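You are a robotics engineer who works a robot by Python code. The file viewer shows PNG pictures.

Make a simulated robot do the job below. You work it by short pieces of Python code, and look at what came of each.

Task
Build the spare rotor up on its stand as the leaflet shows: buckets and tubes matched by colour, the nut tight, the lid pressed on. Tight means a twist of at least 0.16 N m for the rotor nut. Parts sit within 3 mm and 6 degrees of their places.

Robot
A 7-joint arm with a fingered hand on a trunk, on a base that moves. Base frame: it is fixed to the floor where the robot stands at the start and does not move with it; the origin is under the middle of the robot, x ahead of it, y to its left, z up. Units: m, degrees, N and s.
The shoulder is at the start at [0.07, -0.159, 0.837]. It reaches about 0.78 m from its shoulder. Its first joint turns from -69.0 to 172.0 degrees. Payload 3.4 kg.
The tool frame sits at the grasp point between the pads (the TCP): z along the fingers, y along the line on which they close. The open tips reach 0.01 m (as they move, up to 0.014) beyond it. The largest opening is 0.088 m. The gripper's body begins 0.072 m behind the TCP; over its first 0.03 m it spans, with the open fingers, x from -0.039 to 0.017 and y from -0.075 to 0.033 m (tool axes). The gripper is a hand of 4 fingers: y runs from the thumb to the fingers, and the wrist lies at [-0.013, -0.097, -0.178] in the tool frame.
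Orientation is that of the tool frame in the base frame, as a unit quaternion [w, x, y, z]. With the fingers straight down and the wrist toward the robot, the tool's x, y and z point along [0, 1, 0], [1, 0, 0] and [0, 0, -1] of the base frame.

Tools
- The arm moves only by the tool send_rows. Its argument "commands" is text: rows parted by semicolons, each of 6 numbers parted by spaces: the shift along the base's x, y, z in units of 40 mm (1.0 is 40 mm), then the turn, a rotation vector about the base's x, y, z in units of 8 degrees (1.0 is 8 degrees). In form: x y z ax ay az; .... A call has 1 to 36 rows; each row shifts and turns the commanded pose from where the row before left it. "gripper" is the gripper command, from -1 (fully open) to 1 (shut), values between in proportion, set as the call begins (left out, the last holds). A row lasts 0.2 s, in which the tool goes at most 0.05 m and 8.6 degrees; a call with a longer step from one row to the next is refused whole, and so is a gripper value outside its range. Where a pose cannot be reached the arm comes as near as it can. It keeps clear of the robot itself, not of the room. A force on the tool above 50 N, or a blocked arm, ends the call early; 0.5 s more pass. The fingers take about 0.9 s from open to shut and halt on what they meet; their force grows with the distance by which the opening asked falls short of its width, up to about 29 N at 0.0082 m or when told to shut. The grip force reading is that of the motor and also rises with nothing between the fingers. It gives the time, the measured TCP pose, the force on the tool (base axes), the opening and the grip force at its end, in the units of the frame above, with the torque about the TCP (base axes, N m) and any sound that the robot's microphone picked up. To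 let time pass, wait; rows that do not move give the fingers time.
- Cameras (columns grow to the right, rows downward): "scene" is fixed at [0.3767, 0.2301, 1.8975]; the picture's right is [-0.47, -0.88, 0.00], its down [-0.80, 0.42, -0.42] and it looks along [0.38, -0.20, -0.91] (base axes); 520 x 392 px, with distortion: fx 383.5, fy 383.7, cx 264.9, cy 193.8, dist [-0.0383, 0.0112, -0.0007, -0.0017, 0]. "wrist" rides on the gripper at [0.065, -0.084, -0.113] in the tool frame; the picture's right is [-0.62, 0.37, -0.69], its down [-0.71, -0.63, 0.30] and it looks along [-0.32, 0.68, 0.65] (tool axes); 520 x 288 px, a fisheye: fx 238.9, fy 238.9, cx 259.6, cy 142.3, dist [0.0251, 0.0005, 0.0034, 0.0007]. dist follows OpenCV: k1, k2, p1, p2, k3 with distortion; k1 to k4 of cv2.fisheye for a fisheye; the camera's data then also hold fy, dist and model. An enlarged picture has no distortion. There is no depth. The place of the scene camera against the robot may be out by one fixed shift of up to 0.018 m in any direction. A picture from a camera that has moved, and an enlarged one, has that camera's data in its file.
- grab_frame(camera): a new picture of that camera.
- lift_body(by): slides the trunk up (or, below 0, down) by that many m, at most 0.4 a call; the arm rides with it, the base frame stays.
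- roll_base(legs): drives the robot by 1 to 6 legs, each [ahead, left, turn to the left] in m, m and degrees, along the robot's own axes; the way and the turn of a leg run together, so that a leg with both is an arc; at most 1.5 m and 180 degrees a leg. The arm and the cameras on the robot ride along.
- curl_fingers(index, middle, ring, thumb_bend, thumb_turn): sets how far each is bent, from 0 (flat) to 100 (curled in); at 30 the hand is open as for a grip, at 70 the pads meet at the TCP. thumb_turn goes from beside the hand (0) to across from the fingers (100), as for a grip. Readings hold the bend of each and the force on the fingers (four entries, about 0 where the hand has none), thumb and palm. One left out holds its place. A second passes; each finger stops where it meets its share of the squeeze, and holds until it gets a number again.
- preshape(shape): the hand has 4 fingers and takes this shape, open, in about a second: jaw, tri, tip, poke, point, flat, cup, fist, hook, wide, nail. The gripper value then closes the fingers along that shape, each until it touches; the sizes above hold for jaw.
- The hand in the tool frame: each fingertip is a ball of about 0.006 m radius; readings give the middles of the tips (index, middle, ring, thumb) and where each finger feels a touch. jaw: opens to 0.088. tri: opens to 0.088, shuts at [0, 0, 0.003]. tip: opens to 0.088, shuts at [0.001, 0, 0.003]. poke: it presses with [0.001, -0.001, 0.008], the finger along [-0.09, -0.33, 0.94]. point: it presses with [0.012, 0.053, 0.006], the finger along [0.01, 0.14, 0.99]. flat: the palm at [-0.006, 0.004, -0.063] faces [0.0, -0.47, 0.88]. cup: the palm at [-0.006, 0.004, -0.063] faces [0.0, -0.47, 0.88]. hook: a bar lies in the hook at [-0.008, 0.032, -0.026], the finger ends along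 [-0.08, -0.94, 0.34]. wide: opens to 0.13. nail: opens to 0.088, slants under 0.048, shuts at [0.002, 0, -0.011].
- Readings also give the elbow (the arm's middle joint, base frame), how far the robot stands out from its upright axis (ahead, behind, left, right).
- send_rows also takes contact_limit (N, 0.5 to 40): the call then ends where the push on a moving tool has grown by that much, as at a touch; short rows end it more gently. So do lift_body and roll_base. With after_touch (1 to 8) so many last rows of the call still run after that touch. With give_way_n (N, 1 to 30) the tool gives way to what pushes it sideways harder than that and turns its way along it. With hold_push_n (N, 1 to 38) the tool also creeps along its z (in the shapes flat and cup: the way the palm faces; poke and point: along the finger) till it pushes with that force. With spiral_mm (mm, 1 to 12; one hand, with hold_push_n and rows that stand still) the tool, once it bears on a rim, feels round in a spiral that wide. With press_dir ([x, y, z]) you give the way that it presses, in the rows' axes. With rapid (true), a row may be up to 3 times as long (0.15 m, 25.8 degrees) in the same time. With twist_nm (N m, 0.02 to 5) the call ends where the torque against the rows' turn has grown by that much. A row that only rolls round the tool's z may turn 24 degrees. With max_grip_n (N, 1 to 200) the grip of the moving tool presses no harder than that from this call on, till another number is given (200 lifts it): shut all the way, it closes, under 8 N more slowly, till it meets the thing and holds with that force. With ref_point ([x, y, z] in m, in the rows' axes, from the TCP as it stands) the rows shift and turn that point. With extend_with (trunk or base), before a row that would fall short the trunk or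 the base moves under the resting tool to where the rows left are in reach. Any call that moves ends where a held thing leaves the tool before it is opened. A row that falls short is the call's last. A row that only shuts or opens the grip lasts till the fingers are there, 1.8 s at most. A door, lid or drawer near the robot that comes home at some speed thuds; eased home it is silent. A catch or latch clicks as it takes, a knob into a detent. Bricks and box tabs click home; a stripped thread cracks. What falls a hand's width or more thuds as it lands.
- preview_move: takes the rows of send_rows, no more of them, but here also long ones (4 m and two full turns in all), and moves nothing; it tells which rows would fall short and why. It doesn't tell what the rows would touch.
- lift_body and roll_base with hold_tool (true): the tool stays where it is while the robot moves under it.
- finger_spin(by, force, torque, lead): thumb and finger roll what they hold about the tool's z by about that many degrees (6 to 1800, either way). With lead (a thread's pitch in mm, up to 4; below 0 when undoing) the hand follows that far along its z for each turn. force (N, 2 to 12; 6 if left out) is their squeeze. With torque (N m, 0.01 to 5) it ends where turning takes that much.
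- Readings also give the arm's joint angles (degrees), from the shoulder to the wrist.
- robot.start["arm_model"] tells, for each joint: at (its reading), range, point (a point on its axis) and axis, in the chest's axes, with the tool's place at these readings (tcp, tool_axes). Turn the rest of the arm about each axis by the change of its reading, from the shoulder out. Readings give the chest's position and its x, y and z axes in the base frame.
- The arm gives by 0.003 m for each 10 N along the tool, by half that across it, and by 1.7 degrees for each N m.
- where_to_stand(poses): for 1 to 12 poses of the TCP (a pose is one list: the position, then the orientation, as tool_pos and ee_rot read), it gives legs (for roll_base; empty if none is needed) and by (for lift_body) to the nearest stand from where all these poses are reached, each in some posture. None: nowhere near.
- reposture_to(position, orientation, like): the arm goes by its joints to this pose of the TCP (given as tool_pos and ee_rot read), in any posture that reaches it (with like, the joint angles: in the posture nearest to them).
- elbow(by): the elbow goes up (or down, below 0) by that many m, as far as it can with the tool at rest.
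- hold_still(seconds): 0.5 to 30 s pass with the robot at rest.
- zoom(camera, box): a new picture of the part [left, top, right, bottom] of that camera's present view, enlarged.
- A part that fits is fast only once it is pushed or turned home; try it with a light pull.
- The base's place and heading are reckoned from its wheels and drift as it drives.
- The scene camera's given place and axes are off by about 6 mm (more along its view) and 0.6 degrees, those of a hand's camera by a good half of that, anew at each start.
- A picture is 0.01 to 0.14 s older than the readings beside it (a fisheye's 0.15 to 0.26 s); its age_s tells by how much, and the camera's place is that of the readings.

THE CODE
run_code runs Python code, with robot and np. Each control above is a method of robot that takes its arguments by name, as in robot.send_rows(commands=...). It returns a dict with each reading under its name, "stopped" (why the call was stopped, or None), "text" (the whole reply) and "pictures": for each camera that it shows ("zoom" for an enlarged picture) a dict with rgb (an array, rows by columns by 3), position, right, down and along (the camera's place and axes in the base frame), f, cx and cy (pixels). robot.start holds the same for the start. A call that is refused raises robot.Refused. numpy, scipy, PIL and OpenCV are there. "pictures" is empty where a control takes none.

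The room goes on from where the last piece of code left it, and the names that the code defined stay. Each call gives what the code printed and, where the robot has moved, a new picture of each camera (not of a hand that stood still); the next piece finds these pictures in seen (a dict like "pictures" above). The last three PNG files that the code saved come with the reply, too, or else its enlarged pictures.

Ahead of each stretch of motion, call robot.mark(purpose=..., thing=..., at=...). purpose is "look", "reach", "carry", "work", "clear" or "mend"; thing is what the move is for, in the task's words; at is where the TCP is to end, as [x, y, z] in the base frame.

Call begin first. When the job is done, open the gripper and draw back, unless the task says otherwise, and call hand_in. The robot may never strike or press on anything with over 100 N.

Request:
begin()

```text
The code runs in /workdir/runs/start0.
time_s: 0.0
tool_pos: [0.3541, -0.1773, 1.1924]
ee_rot: [-0.001, 0.707, 0.707, 0.001]
force: [0.0, 0.7, 0.2]
wrist_torque: [0.01, -0.01, 0.02]
finger_gap: 0.0877
grip_force: 0.0
shape: jaw
bend: [30.0, 30.0, 30.0, 30.0, 97.0]
finger forces: [0.1, 0.0, 0.0, 0.0, 0.1, 0.0]
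fingertips: [[0.0056, 0.0487, 0.0016], [-0.0093, 0.0496, 0.0027], [-0.0226, 0.0504, 0.0002], [0.0003, -0.0499, 0.0005]]
joint angles: [169.3, 16.2, 56.2, 30.7, 127.4, 115.2, -169.4]
elbow: [0.1421, -0.2128, 1.1059]
trunk travel left (down, up): [-0.459, 0.381]
robot x, y, heading: [-0.0013, 0.0026, 0.2]
stands out: [0.419, 0.225, 0.222, 0.284]
chest position: [-0.0012, -0.0006, 0.8368]
chest axes: [[1.0, 0.0, 0.0], [0.0, 1.0, 0.001], [0.0, -0.001, 1.0]]
at 0 s; pictures: scene, wrist
```

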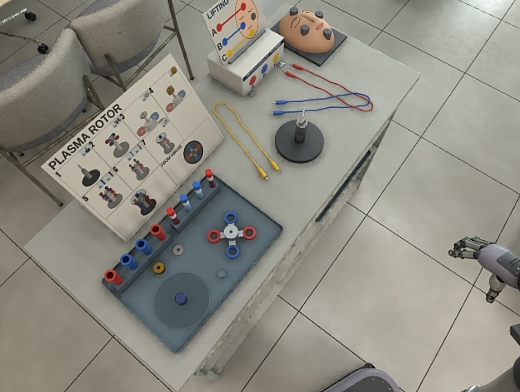

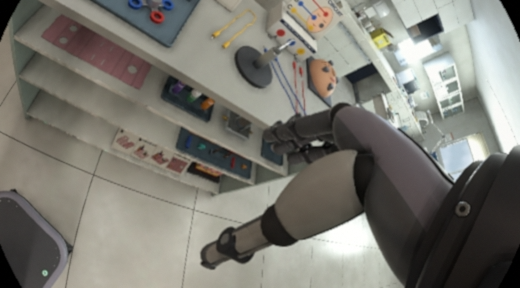

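```python
print(robot.start.keys())
for k,v in robot.start.items():
    if k not in('pictures','text'): print(k,v)
for k,v in robot.start['pictures'].items():
    print(k,{a:(b if a!='rgb' else b.shape) for a,b in v.items()})
from PIL import Image
def save(p,name):
    Image.fromarray(p['rgb'] if isinstance(p,dict) else p).save(name)
z=robot.zoom(camera='scene',box=[35,45,230,245])
print({a:(b if a!='rgb' else b.shape) for a,b in z['pictures']['zoom'].items()})
save(z['pictures']['zoom'],'a.png')
z=robot.zoom(camera='scene',box=[90,160,290,360]);save(z['pictures']['zoom'],'b.png')
z=robot.zoom(camera='scene',box=[260,90,340,170]);save(z['pictures']['zoom'],'c.png')
```

```text
dict_keys(['stopped', 'text', 'time_s', 'tool_pos', 'ee_rot', 'force', 'wrist_torque', 'finger_gap', 'grip_force', 'shape', 'bend', 'finger forces', 'fingertips', 'joint angles', 'elbow', 'trunk travel left (down, up)', 'robot x, y, heading', 'stands out', 'chest position', 'chest axes', 'pictures', 'arm_model'])
stopped None
time_s 0.0
tool_pos [0.3541, -0.1773, 1.1924]
ee_rot [-0.001, 0.707, 0.707, 0.001]
force [0.0, 0.7, 0.2]
wrist_torque [0.01, -0.01, 0.02]
finger_gap 0.0877
grip_force 0.0
shape jaw
bend [30.0, 30.0, 30.0, 30.0, 97.0]
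finger forces [0.1, 0.0, 0.0, 0.0, 0.1, 0.0]
fingertips [[0.0056, 0.0487, 0.0016], [-0.0093, 0.0496, 0.0027], [-0.0226, 0.0504, 0.0002], [0.0003, -0.0499, 0.0005]]
joint angles [169.3, 16.2, 56.2, 30.7, 127.4, 115.2, -169.4]
elbow [0.1421, -0.2128, 1.1059]
trunk travel left (down, up) [-0.459, 0.381]
robot x, y, heading [-0.0013, 0.0026, 0.2]
stands out [0.419, 0.225, 0.222, 0.284]
chest position [-0.0012, -0.0006, 0.8368]
chest axes [[1.0, 0.0, 0.0], [0.0, 1.0, 0.001], [0.0, -0.001, 1.0]]
arm_model {'at': [169.3, 16.21, 56.15, 30.67, 127.43, 115.16, -169.36], 'range': [[-66.0, 170.0], [-23.0, 147.0], [-147.0, 147.0], [2.0, 144.0], [-164.0, 164.0], [-115.0, 115.0], [-172.0, 172.0]], 'point': [[0.07, -0.0913, 0.0004], [0.07, -0.1579, 0.0004], [0.0849, -0.1813, 0.0796], [0.1367, -0.2129, 0.268], [0.1673, -0.2209, 0.3605], [0.2576, -0.1876, 0.5344], [0.2907, -0.1876, 0.4905]], 'axis': [[0.0, -1.0, 0.001], [0.9826, -0.0002, -0.1857], [0.1783, -0.2781, 0.9439], [-0.7872, 0.5351, 0.3064], [0.4545, 0.1677, 0.8748], [-0.1476, 0.9827, -0.1117], [0.6018, -0.0004, -0.7986]], 'slides': [False, False, False, False, False, False, False], 'tcp': [0.3545, -0.1751, 0.3566], 'tool_axes': [[-0.0001, 1.0, -0.0007], [1.0, 0.0001, 0.0], [0.0, -0.0007, -1.0]]}
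scene {'position': array([0.3767, 0.2301, 1.8975]), 'right': array([-0.4694, -0.883 ,  0.    ]), 'down': array([-0.7993,  0.425 , -0.4248]), 'along': array([ 0.3751, -0.1994, -0.9053]), 'f': 383.5, 'cx': 264.9, 'cy': 193.8, 'fy': 383.7, 'dist': array([-0.0383,  0.0112, -0.0007, -0.0017,  0.    ]), 'model': 'radial', 'age_s': 0.074, 'rgb': (392, 520, 3)}
wrist {'position': array([ 0.2721, -0.1114,  1.3038]), 'right': array([ 0.3691, -0.6213,  0.6912]), 'down': array([-0.6292, -0.7144, -0.3061]), 'along': array([ 0.684 , -0.322 , -0.6545]), 'f': 238.9, 'cx': 259.6, 'cy': 142.3, 'fy': 238.9, 'dist': array([0.0251, 0.0005, 0.0034, 0.0007]), 'model': 'fisheye', 'age_s': 0.181, 'rgb': (288, 520, 3)}
{'position': array([0.3767, 0.2301, 1.8975]), 'right': array([-0.4694, -0.883 ,  0.    ]), 'down': array([-0.7993,  0.425 , -0.4248]), 'along': array([ 0.3751, -0.1994, -0.9053]), 'f': 741.4, 'cx': 518.8, 'cy': 291.3, 'age_s': 0.074, 'rgb': (392, 520, 3)}
at 0 s; pictures: a.png, b.png, c.png
```

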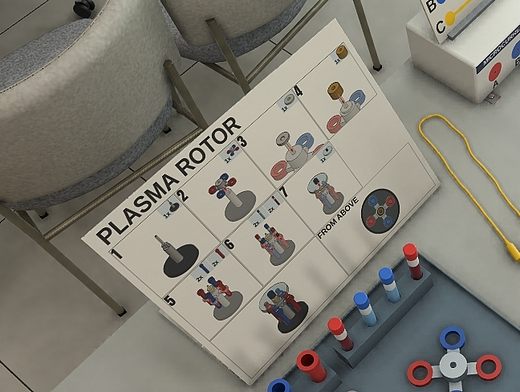

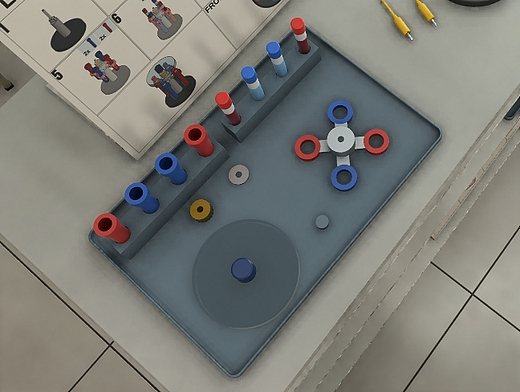

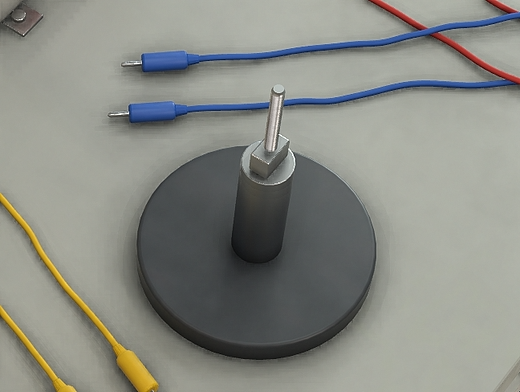

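```python
import cv2
def zm(box,name=None,cam='scene',up=2):
    z=robot.zoom(camera=cam,box=list(box))['pictures']['zoom']
    if name:
        im=Image.fromarray(z['rgb']); im=im.resize((im.width*up,im.height*up),Image.LANCZOS); im.save(name)
    return z
z1=zm([50,130,140,198],'a.png'); z2=zm([125,60,215,128],'b.png'); z3=zm([85,175,175,243],'c.png')
```

```text
at 0 s; pictures: a.png, b.png, c.png
```

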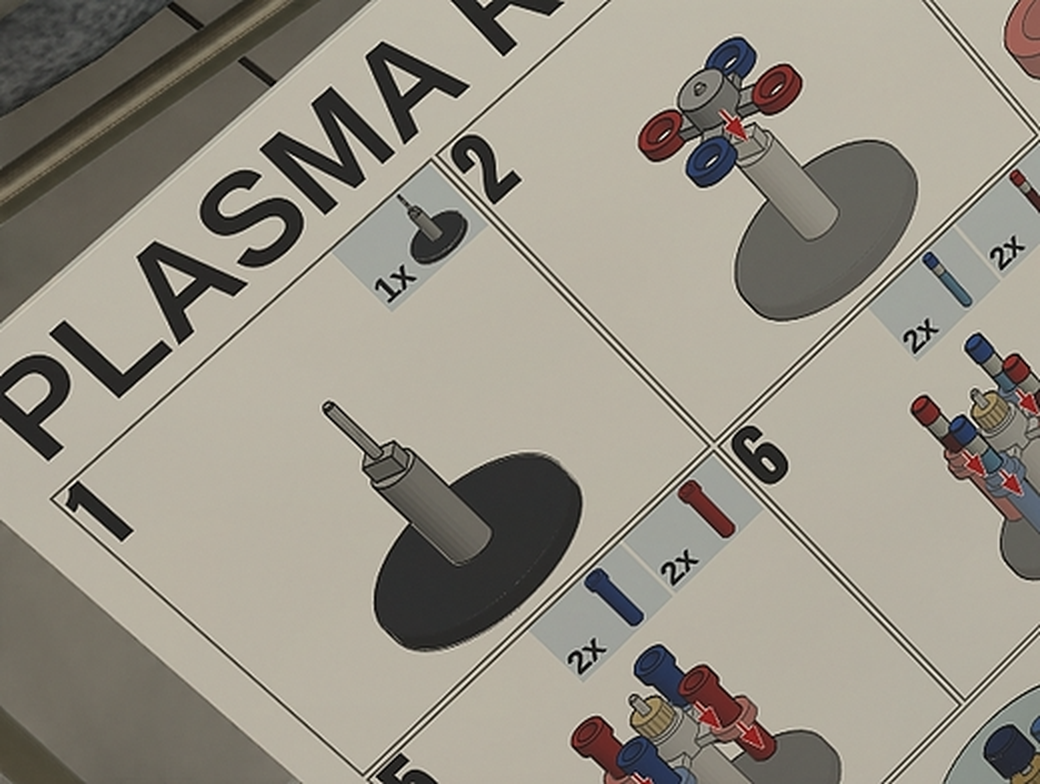

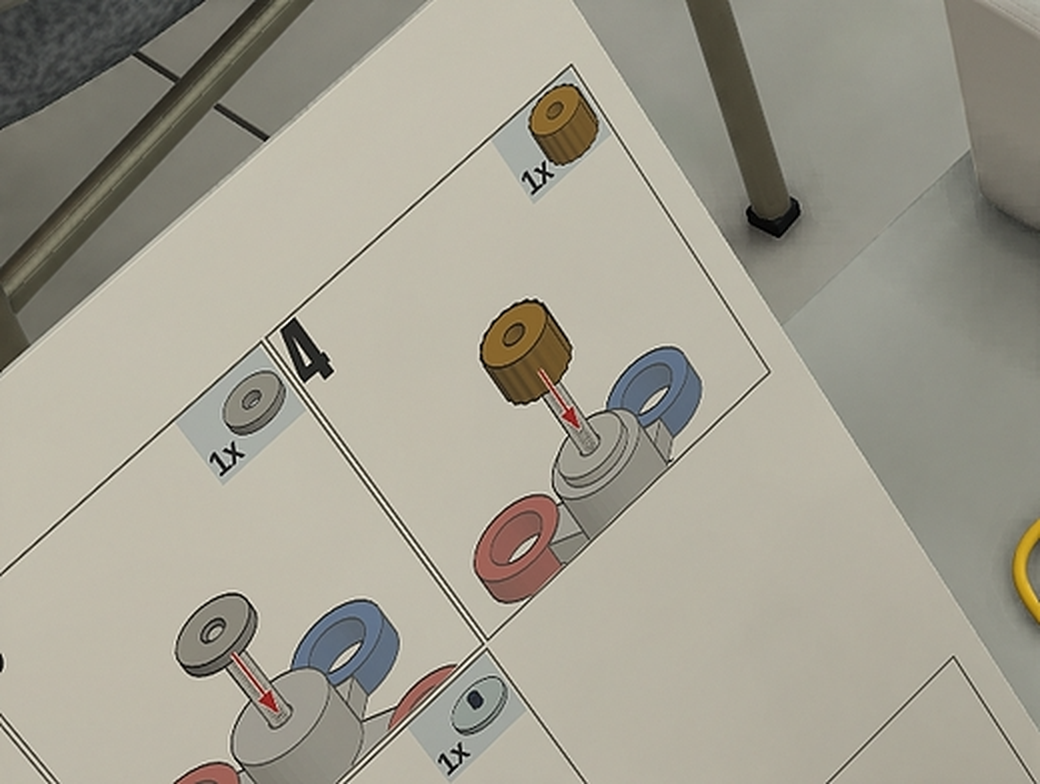

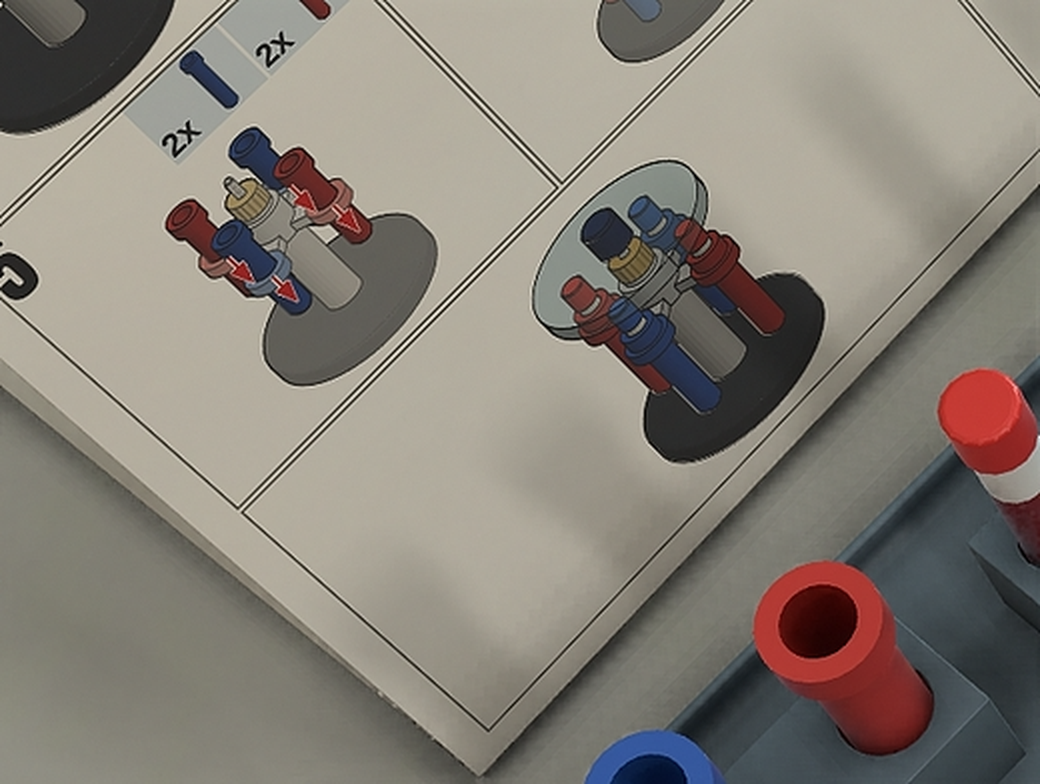

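```python
z1=zm([130,115,215,180],'a.png'); z2=zm([195,200,270,265],'b.png'); z3=zm([140,235,235,335],'c.png')
```

```text
at 0 s; pictures: a.png, b.png, c.png
```

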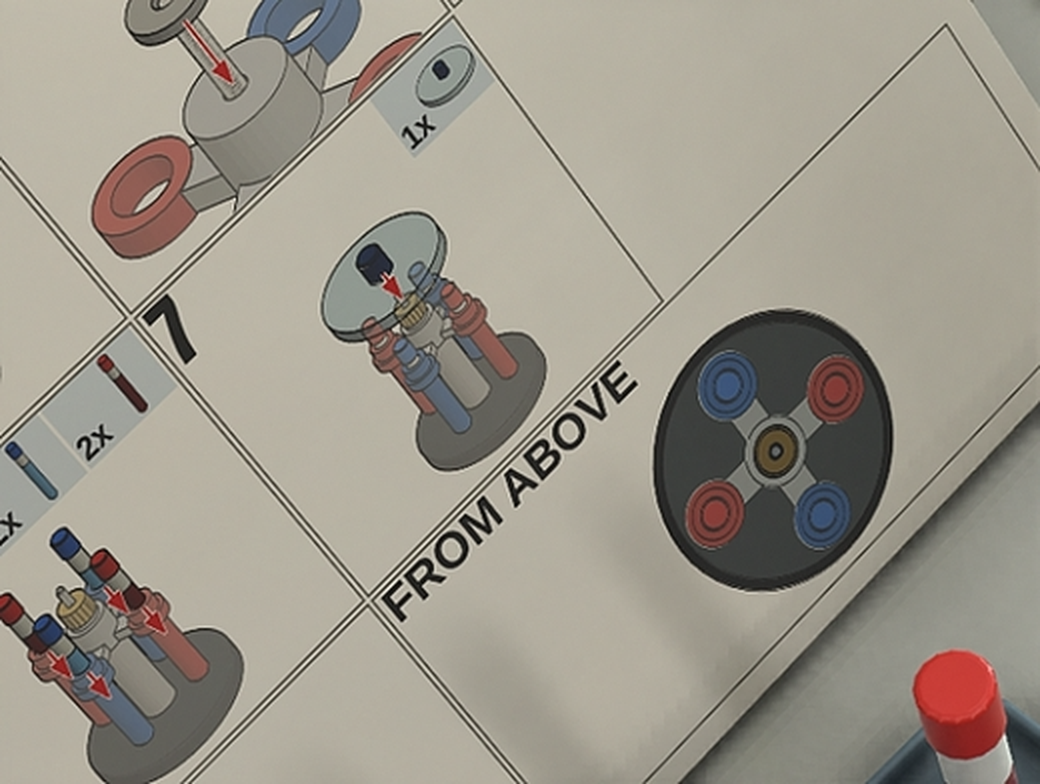

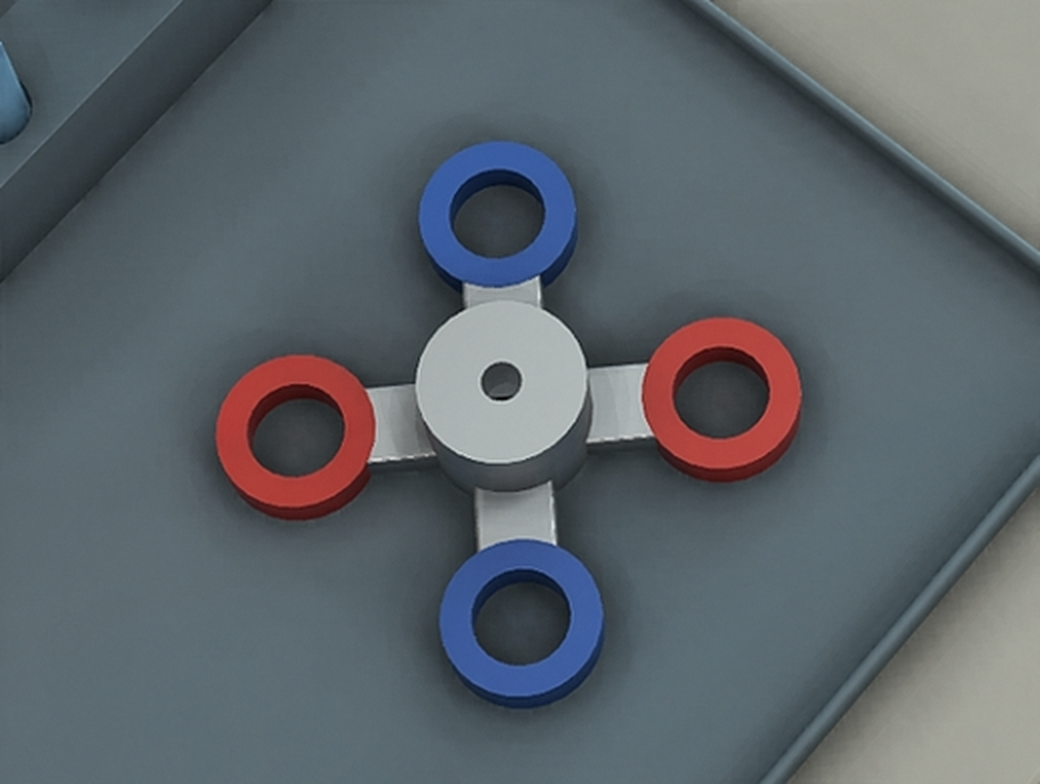

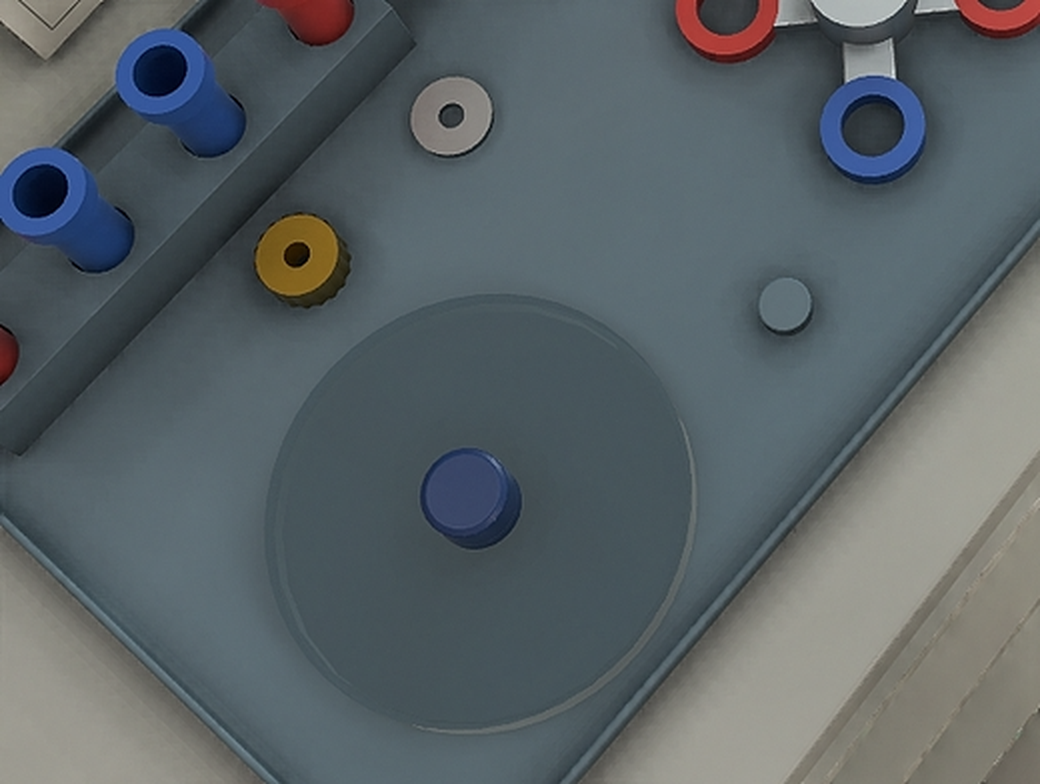

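```python
z1=zm([98,222,178,292],'a.png'); z2=zm([155,162,235,232],'b.png'); z3=zm([280,100,325,145],'c.png')
```

```text
at 0 s; pictures: a.png, b.png, c.png
```

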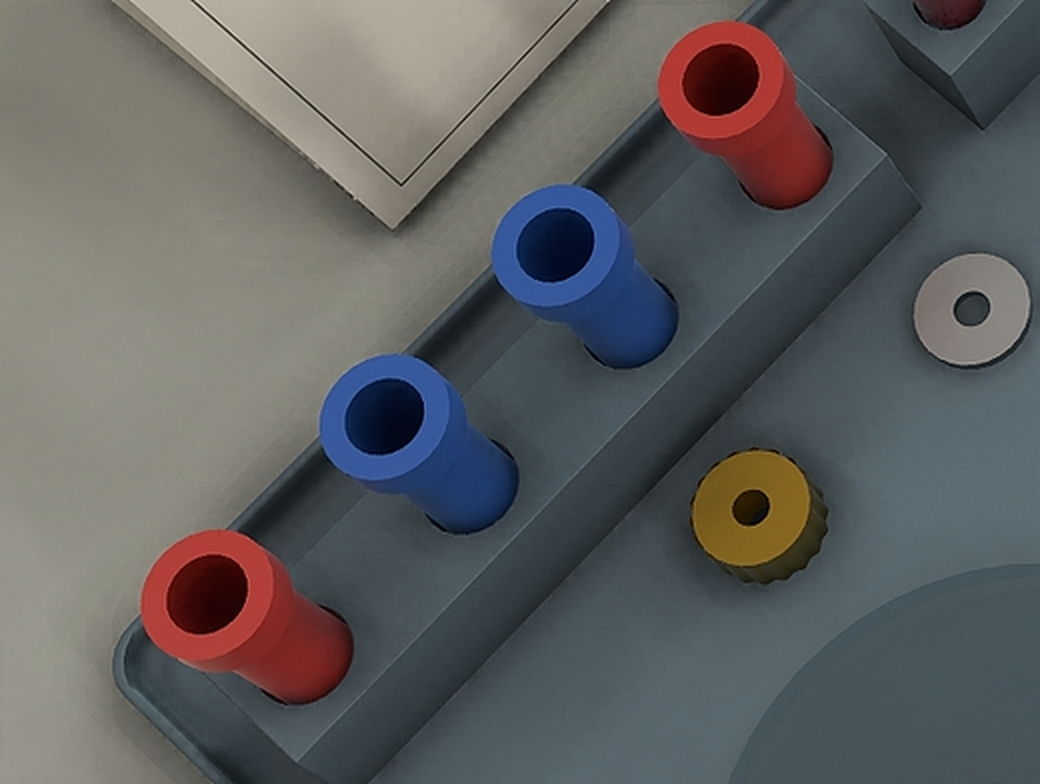

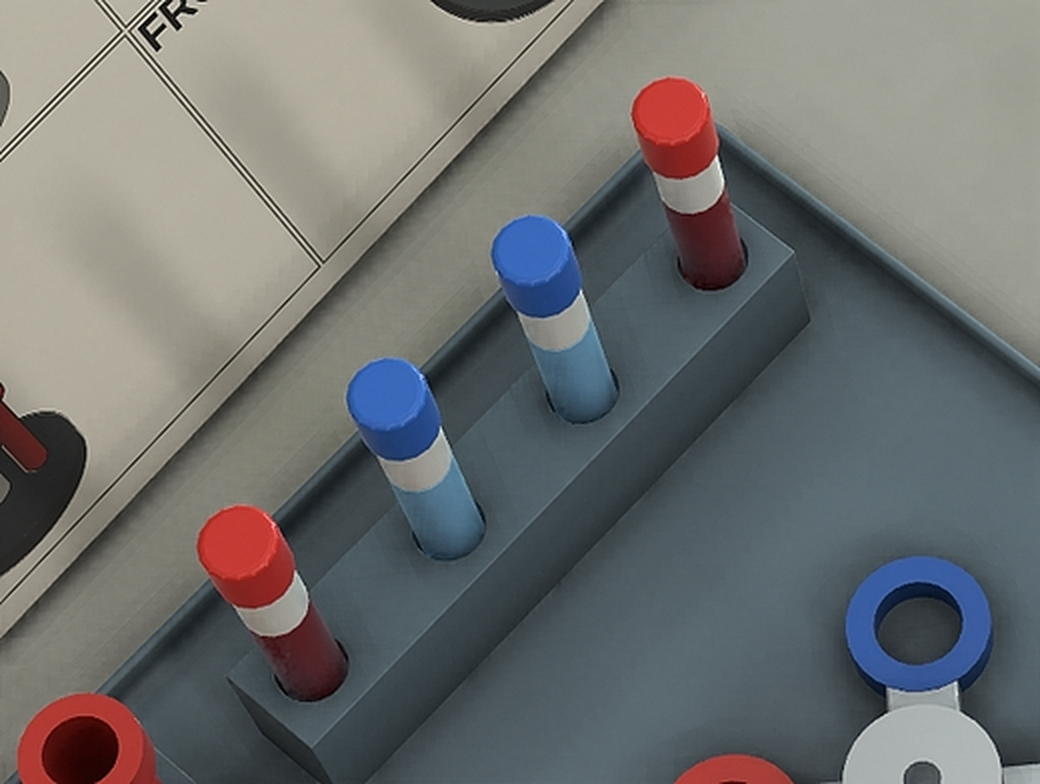

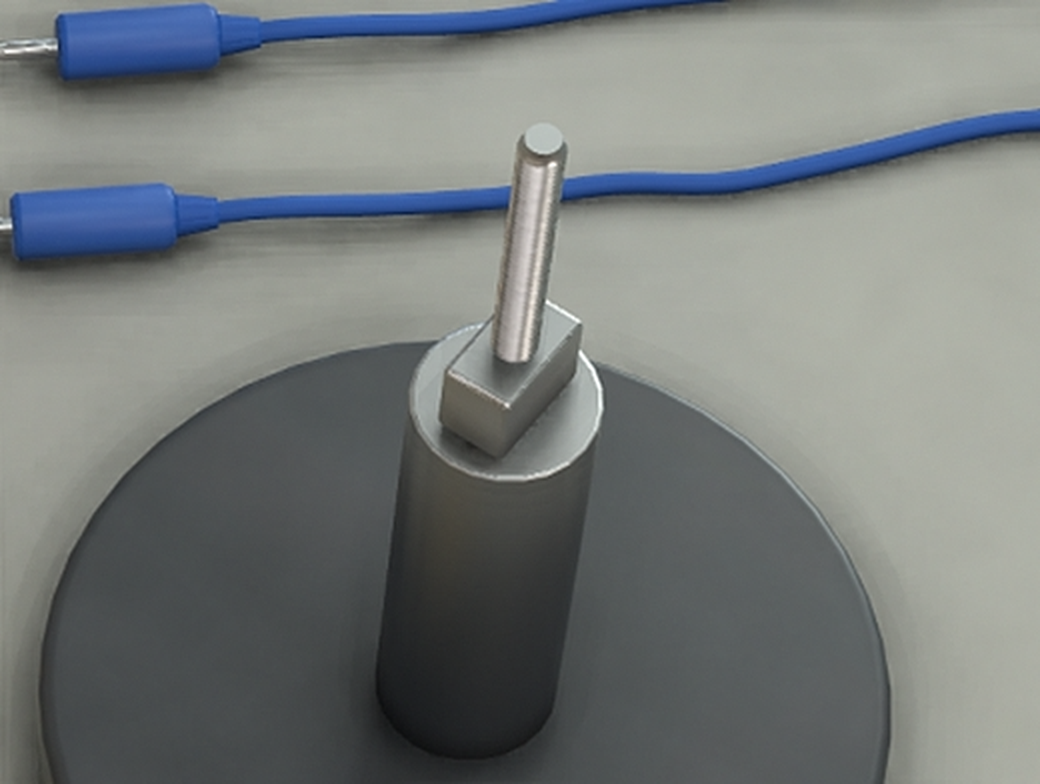

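```python
z1=zm([100,128,140,166],'a.png'); w1=zm([225,20,325,100],'b.png',cam='wrist'); w2=zm([100,0,210,60],'c.png',cam='wrist')
for z in (w1,w2): print({a:(b if a!='rgb' else b.shape) for a,b in z.items()})
```

```text
{'position': array([ 0.2721, -0.1114,  1.3038]), 'right': array([ 0.3691, -0.6213,  0.6912]), 'down': array([-0.6292, -0.7144, -0.3061]), 'along': array([ 0.684 , -0.322 , -0.6545]), 'f': 1119.1, 'cx': 177.5, 'cy': 680.4, 'age_s': 0.181, 'rgb': (520, 520, 3)}
{'position': array([ 0.2721, -0.1114,  1.3038]), 'right': array([ 0.3691, -0.6213,  0.6912]), 'down': array([-0.6292, -0.7144, -0.3061]), 'along': array([ 0.684 , -0.322 , -0.6545]), 'f': 767.5, 'cx': 687.6, 'cy': 705.8, 'age_s': 0.181, 'rgb': (520, 520, 3)}
at 0 s; pictures: a.png, b.png, c.png
```

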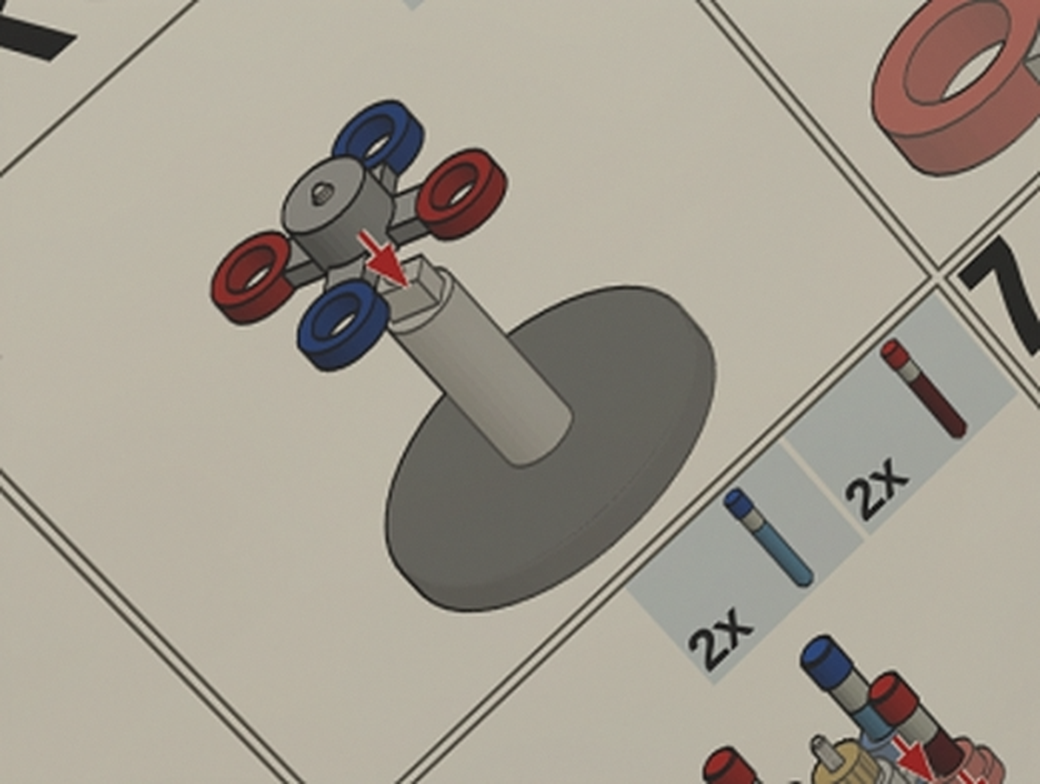

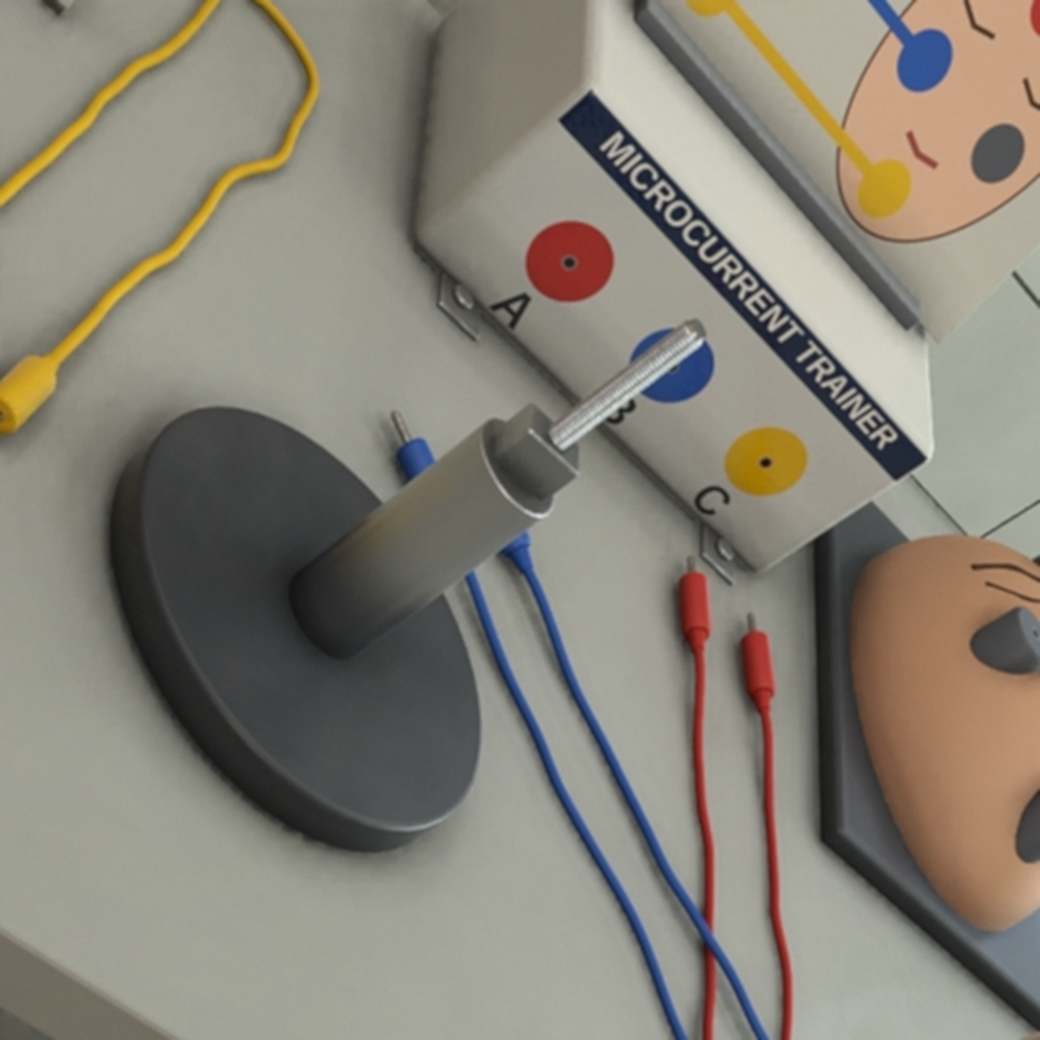

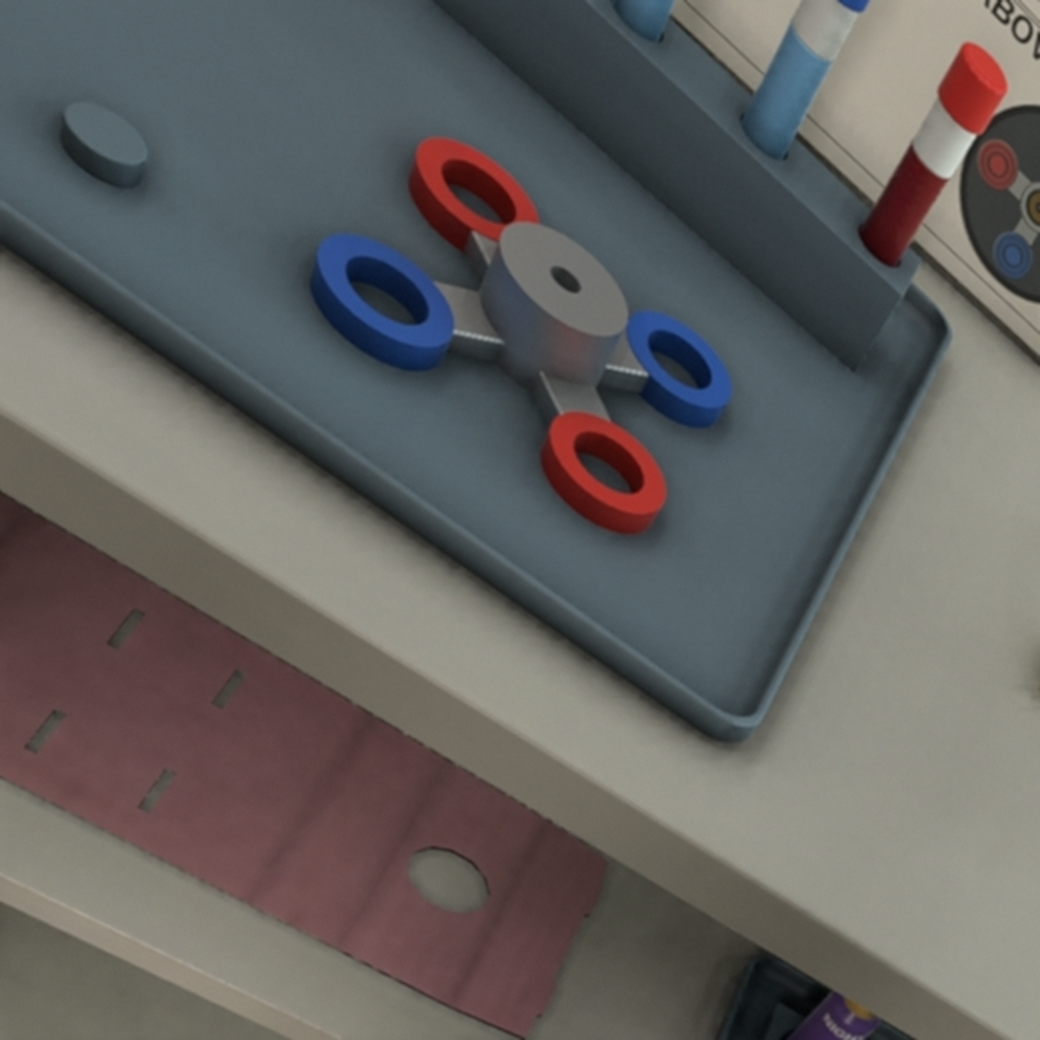

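```python
from scipy.spatial.transform import Rotation as Rot
from scipy.optimize import least_squares
np.set_printoptions(precision=4,suppress=True,linewidth=160)
def ray(p,u,v,up=2):
    u=(u+.5)/up-.5; v=(v+.5)/up-.5
    d=p['right']*(u-p['cx'])/p['f']+p['down']*(v-p['cy'])/p['f']+p['along']
    return np.array(p['position']),d/np.linalg.norm(d)
def tri(rays):
    A=np.zeros((3,3));b=np.zeros(3)
    for o,d in rays:
        M=np.eye(3)-np.outer(d,d);A+=M;b+=M@o
    x=np.linalg.solve(A,b)
    return x,[np.round(1000*np.linalg.norm(np.cross(x-o,d)),1) for o,d in rays]
def onz(r,z):
    o,d=r; return o+d*(z-o[2])/d[2]
S_stand=zm([280,100,325,145]); S_yoke=zm([195,200,270,265]); S_tubes=zm([155,162,235,232]); S_bk=zm([98,222,178,292]); S_lid=zm([140,235,235,335])
W0_stand=w1; W0_yoke=w2
print('stud top',tri([ray(S_stand,543,139),ray(w1,697,328)]))
print('stud base',tri([ray(S_stand,514,350),ray(w1,558,440)]))
print('hub hole',tri([ray(S_yoke,501,381),ray(w2,565,278)]))
print('red r',tri([ray(S_yoke,721,392),ray(w2,606,463)]))
print('blue bottom',tri([ray(S_yoke,521,617),ray(w2,387,291)]))
print('red l',tri([ray(S_yoke,296,430),ray(w2,476,188)]))
print('blue top',tri([ray(S_yoke,497,214),ray(w2,680,358)]))
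print('tube red top',tri([ray(S_tubes,670,111),ray(w2,984,68)]))
print('peg',tri([ray(S_lid,785,304),ray(w2,107,135)]))
```

```text
stud top (array([ 0.9017, -0.1667,  1.0561]), [np.float64(2.5), np.float64(2.5)])
stud base (array([ 0.8998, -0.1666,  1.005 ]), [np.float64(1.3), np.float64(1.3)])
hub hole (array([0.7266, 0.1465, 0.9231]), [np.float64(3.2), np.float64(3.2)])
red r (array([0.707 , 0.1024, 0.904 ]), [np.float64(2.5), np.float64(2.5)])
blue bottom (array([0.6823, 0.1647, 0.9034]), [np.float64(3.9), np.float64(3.9)])
red l (array([0.7452, 0.1909, 0.903 ]), [np.float64(3.3), np.float64(3.3)])
blue top (array([0.7705, 0.128 , 0.9036]), [np.float64(2.9), np.float64(2.9)])
tube red top (array([0.8739, 0.1341, 1.0058]), [np.float64(1.7), np.float64(1.7)])
peg (array([0.6424, 0.2174, 0.9003]), [np.float64(4.9), np.float64(4.9)])
at 0 s; pictures: 019_zoom.png, 020_zoom.png, 021_zoom.png
```

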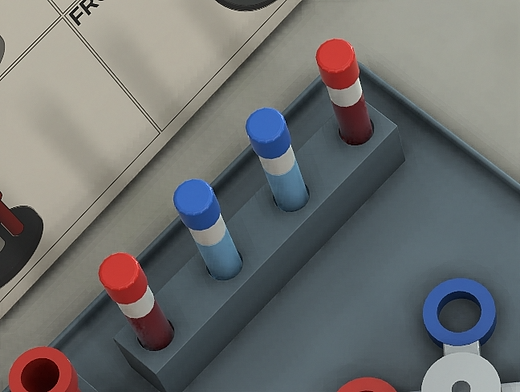

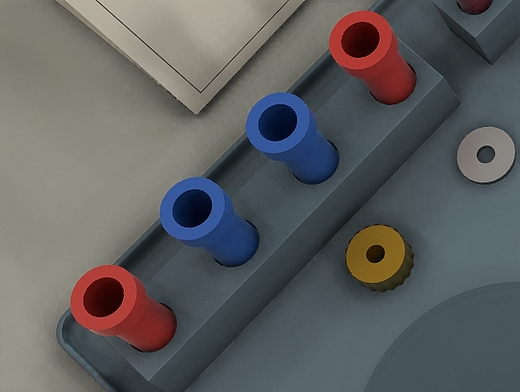

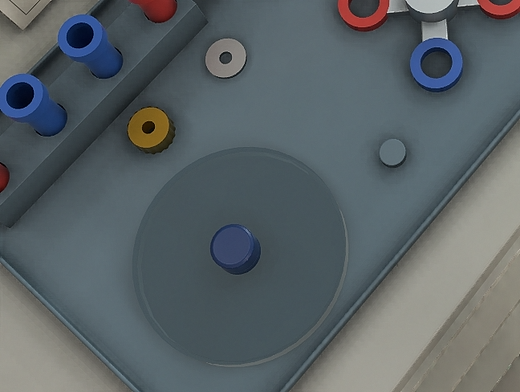

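```python
def proj(p,X):
    X=np.atleast_2d(X)-np.array(p['position'])
    c=np.stack([X@p['right'],X@p['down'],X@p['along']],1)
    x=c[:,0]/c[:,2];y=c[:,1]/c[:,2]
    m=p.get('model')
    if m=='radial':
        k1,k2,p1,p2,k3=p['dist'];r2=x*x+y*y;g=1+k1*r2+k2*r2**2+k3*r2**3
        x,y=x*g+2*p1*x*y+p2*(r2+2*x*x),y*g+p1*(r2+2*y*y)+2*p2*x*y
    elif m=='fisheye':
        r=np.hypot(c[:,0],c[:,1]);th=np.arctan2(r,c[:,2]);k=p['dist']
        td=th*(1+k[0]*th**2+k[1]*th**4+k[2]*th**6+k[3]*th**8)
        x=c[:,0]/r*td;y=c[:,1]/r*td
    return np.stack([p['f']*x+p['cx'],p.get('fy',p['f'])*y+p['cy']],1)
def topdown(p,z,xr,yr,res,name,grid=0.1):
    xs=np.arange(xr[1],xr[0],-res);ys=np.arange(yr[1],yr[0],-res)
    XX,YY=np.meshgrid(xs,ys,indexing='ij')
    uv=proj(p,np.stack([XX.ravel(),YY.ravel(),np.full(XX.size,z)],1)).astype(np.float32)
    im=cv2.remap(p['rgb'],uv[:,0].reshape(XX.shape),uv[:,1].reshape(XX.shape),cv2.INTER_CUBIC)
    if grid:
        for x in np.arange(np.ceil(xr[0]/grid)*grid,xr[1],grid):
            r=int(round((xr[1]-x)/res));cv2.line(im,(0,r),(im.shape[1],r),(255,255,0),1);cv2.putText(im,'%.2f'%x,(0,r-2),0,.4,(255,255,255))
        for y in np.arange(np.ceil(yr[0]/grid)*grid,yr[1],grid):
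            c=int(round((yr[1]-y)/res));cv2.line(im,(c,0),(c,im.shape[0]),(255,255,0),1);cv2.putText(im,'%.2f'%y,(c+2,12),0,.4,(255,255,255))
    if name: Image.fromarray(im).save(name)
    return im
S0=robot.start['pictures']['scene'];W0=robot.start['pictures']['wrist']
topdown(S0,0.89,(0.2,1.4),(-0.8,0.8),0.0015,'a.png')
topdown(S0,0.0,(-0.1,1.6),(-1.1,0.8),0.002,'b.png',0.2)
Image.fromarray(W0['rgb']).resize((1300,720),Image.LANCZOS).save('c.png')
```

```text
at 0 s; pictures: a.png, b.png, c.png
```

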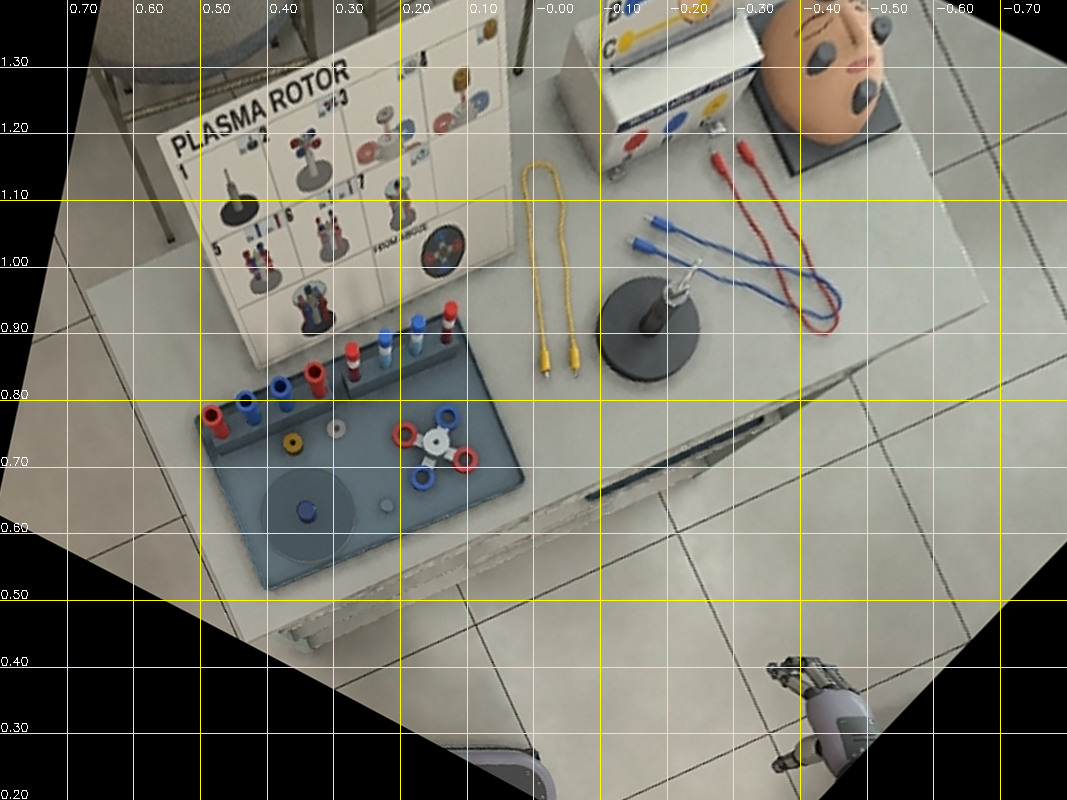

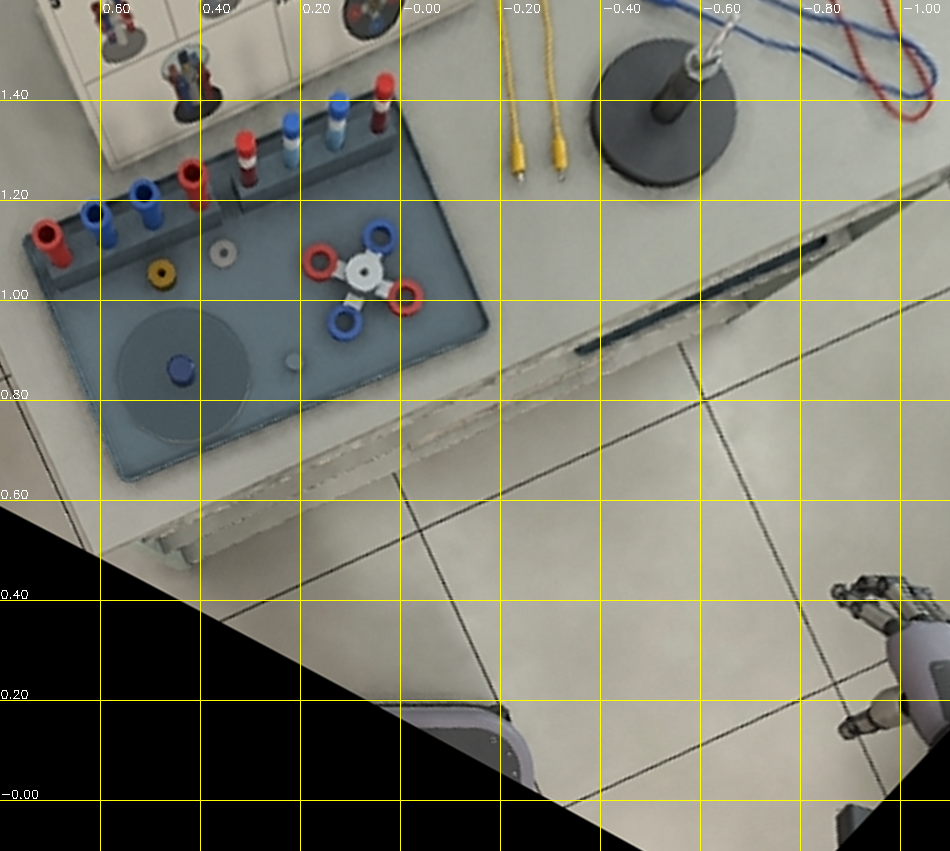

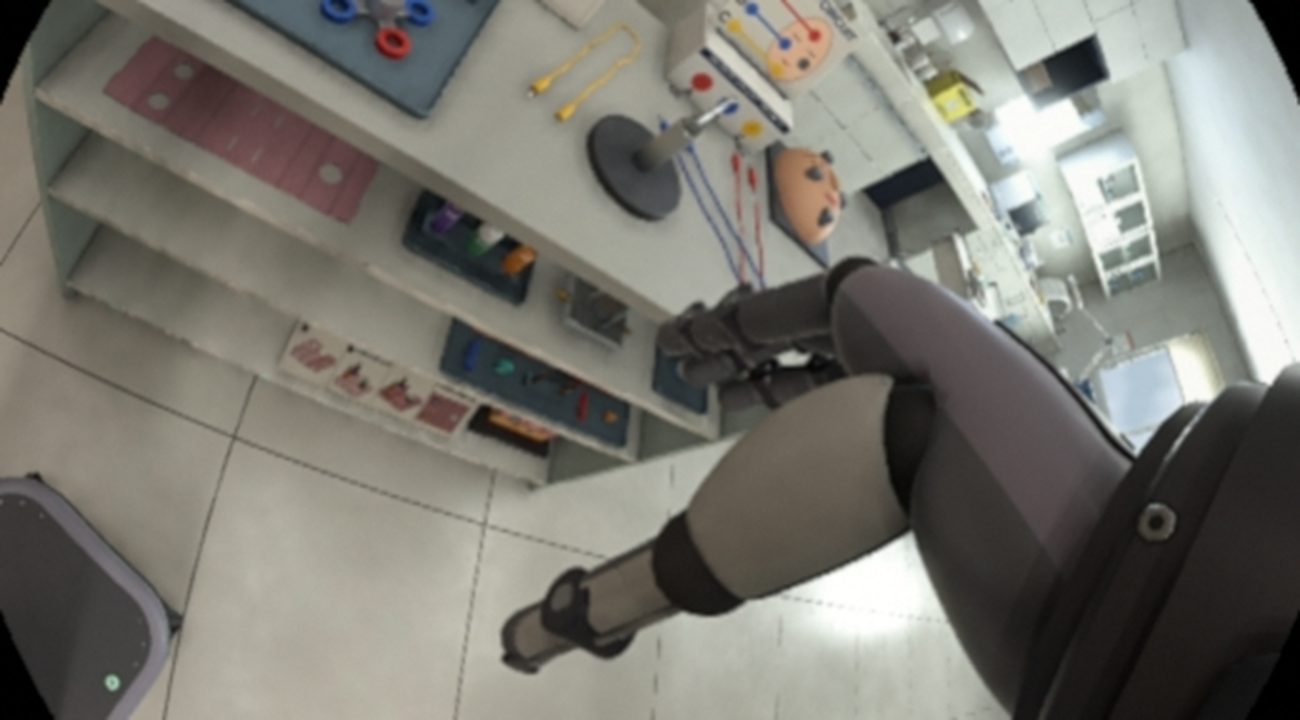

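```python
AM=robot.start['arm_model']
q0=np.array(AM['at']);RNG=np.array(AM['range']);PT=np.array(AM['point']);AX=np.array(AM['axis']);AX/=np.linalg.norm(AX,axis=1)[:,None]
TCP0=np.array(AM['tcp']);TA0=np.array(AM['tool_axes']).T
def rodr(a,t):
    K=np.array([[0,-a[2],a[1]],[a[2],0,-a[0]],[-a[1],a[0],0]]);return np.eye(3)+np.sin(t)*K+(1-np.cos(t))*K@K
def fk(q,full=False):
    R=np.eye(3);t=np.zeros(3);pts=[];axs=[]
    for i in range(7):
        pts.append(R@PT[i]+t);axs.append(R@AX[i])
        Ri=rodr(AX[i],np.radians(q[i]-q0[i]));ti=PT[i]-Ri@PT[i]
        t=R@ti+t;R=R@Ri
    if full: return R@TCP0+t,R@TA0,np.array(pts),np.array(axs)
    return R@TCP0+t,R@TA0
def Rdown(yaw):
    c,s=np.cos(np.radians(yaw)),np.sin(np.radians(yaw))
    return np.array([[-s,c,0],[c,s,0],[0,0,-1]]).T
def ik(p,R,qi,it=60):
    q=np.array(qi,float);mid=RNG.mean(1);hw=(RNG[:,1]-RNG[:,0])/2
    for k in range(it):
        pp,RR,pts,axs=fk(q,True)
        e=np.r_[p-pp,0.3*Rot.from_matrix(R@RR.T).as_rotvec()]
        J=np.vstack([np.cross(axs,pp-pts).T,0.3*axs.T])
        Ji=J.T@np.linalg.inv(J@J.T+1e-4*np.eye(6))
        g=-((q-mid)/hw)**5*0.3*(k<it-10)
        dq=Ji@e+(np.eye(7)-Ji@J)@g
        dq*=min(1,0.3/np.abs(dq).max())
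        q=np.clip(q+np.degrees(dq),RNG[:,0],RNG[:,1])
    return q,np.linalg.norm(e)
print(fk(np.array([0,0,0,0,0,0,0]),True))
T={'stand':(0.9,-0.167,1.03),'standhi':(0.9,-0.167,1.15),'yoke':(0.727,0.146,0.915),'washer':(0.757,0.296,0.9),'lid':(0.63,0.34,0.92),'bk1':(0.735,0.465,0.97),'bk1hi':(0.735,0.465,1.05),'tube4':(0.874,0.134,1.0)}
def study(bx,by,h,cz,yaws=(-60,-30,0,30,60,90)):
    Rb=Rot.from_euler('z',h,degrees=True).as_matrix()
    for n,p in T.items():
        pc=Rb.T@(np.array(p)-[bx,by,cz]);s=n.ljust(8)
        for y in yaws:
            q,e=ik(pc,Rdown(y-h),[80,40,40,60,110,70,-130])
            m=np.minimum(q-RNG[:,0],RNG[:,1]-q)
            s+=' | %4d: '%y+('  --   ' if e>0.002 else 'j%d %3d '%(m.argmin()+1,m.min()))
        print(s)
a_=np.array([.909,.416]);b_=np.array([-.416,.909])
for a,b in((0.28,-0.05),(0.28,-0.15)):
    xy=a*a_+b*b_;print(a,b,xy);study(xy[0],xy[1],24.6,1.2)
```

```text
(array([ 0.0403, -0.1461, -0.7718]), array([[ 0.0001,  0.7986, -0.6018],
       [ 1.    , -0.0007, -0.0007],
       [-0.001 , -0.6018, -0.7986]]), array([[ 0.07  , -0.0913,  0.0004],
       [ 0.07  , -0.1579,  0.0005],
       [ 0.07  , -0.158 , -0.0834],
       [ 0.0414, -0.1582, -0.2792],
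       [ 0.07  , -0.1583, -0.3727],
       [ 0.0699, -0.1584, -0.5715],
       [ 0.0699, -0.1585, -0.6265]]), array([[ 0.    , -1.    ,  0.001 ],
       [-1.    , -0.    ,  0.    ],
       [-0.    , -0.0009, -1.    ],
       [ 0.0001,  1.    , -0.0009],
       [-0.    , -0.0009, -1.    ],
       [-0.0002, -1.    ,  0.0009],
       [ 0.    , -0.0009, -1.    ]]))
0.28 -0.05 [0.2753 0.071 ]
stand    |  -60: j6  27  |  -30: j6  38  |    0: j7  25  |   30:   --    |   60:   --    |   90:   --   
standhi  |  -60: j6  14  |  -30: j6  23  |    0: j7  18  |   30:   --    |   60:   --    |   90:   --   
yoke     |  -60: j2  36  |  -30: j4  25  |    0: j4  16  |   30: j4  14  |   60: j4  20  |   90:   --   
washer   |  -60: j2  17  |  -30: j2  24  |    0: j2  33  |   30: j2  42  |   60: j2  38  |   90:   --   
lid      |  -60: j2   7  |  -30: j2  12  |    0: j2  20  |   30: j2  31  |   60: j4  30  |   90: j2  28 
bk1      |  -60:   --    |  -30:   --    |    0: j2   4  |   30: j2  17  |   60: j2  23  |   90:   --   
bk1hi    |  -60:   --    |  -30:   --    |    0: j2   5  |   30: j2  18  |   60: j2  25  |   90:   --   
tube4    |  -60: j6  33  |  -30: j6  44  |    0: j4  42  |   30: j4  43  |   60:   --    |   90:   --   
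0.28 -0.15 [ 0.3169 -0.0199]
stand    |  -60: j6  29  |  -30: j6  30  |    0: j4  30  |   30: j7   1  |   60:   --    |   90:   --   
standhi  |  -60: j6  16  |  -30: j6  16  |    0: j6  30  |   30: j7   0  |   60:   --    |   90:   --   
yoke     |  -60: j2  24  |  -30: j2  28  |    0: j4  25  |   30: j4  19  |   60: j4  21  |   90:   --   
washer   |  -60:   --    |  -30: j2   9  |    0: j2  19  |   30: j2  29  |   60: j2  29  |   90:   --   
lid      |  -60:   --    |  -30:   --    |    0: j2   5  |   30: j2  16  |   60: j2  24  |   90: j2  21 
bk1      |  -60:   --    |  -30:   --    |    0:   --    |   30:   --    |   60:   --    |   90:   --   
bk1hi    |  -60:   --    |  -30:   --    |    0:   --    |   30:   --    |   60:   --    |   90:   --   
tube4    |  -60: j6  26  |  -30: j2  37  |    0: j4  46  |   30: j4  43  |   60: j7   7  |   90:   --
at 0 s; pictures: none, as the robot has not moved
```

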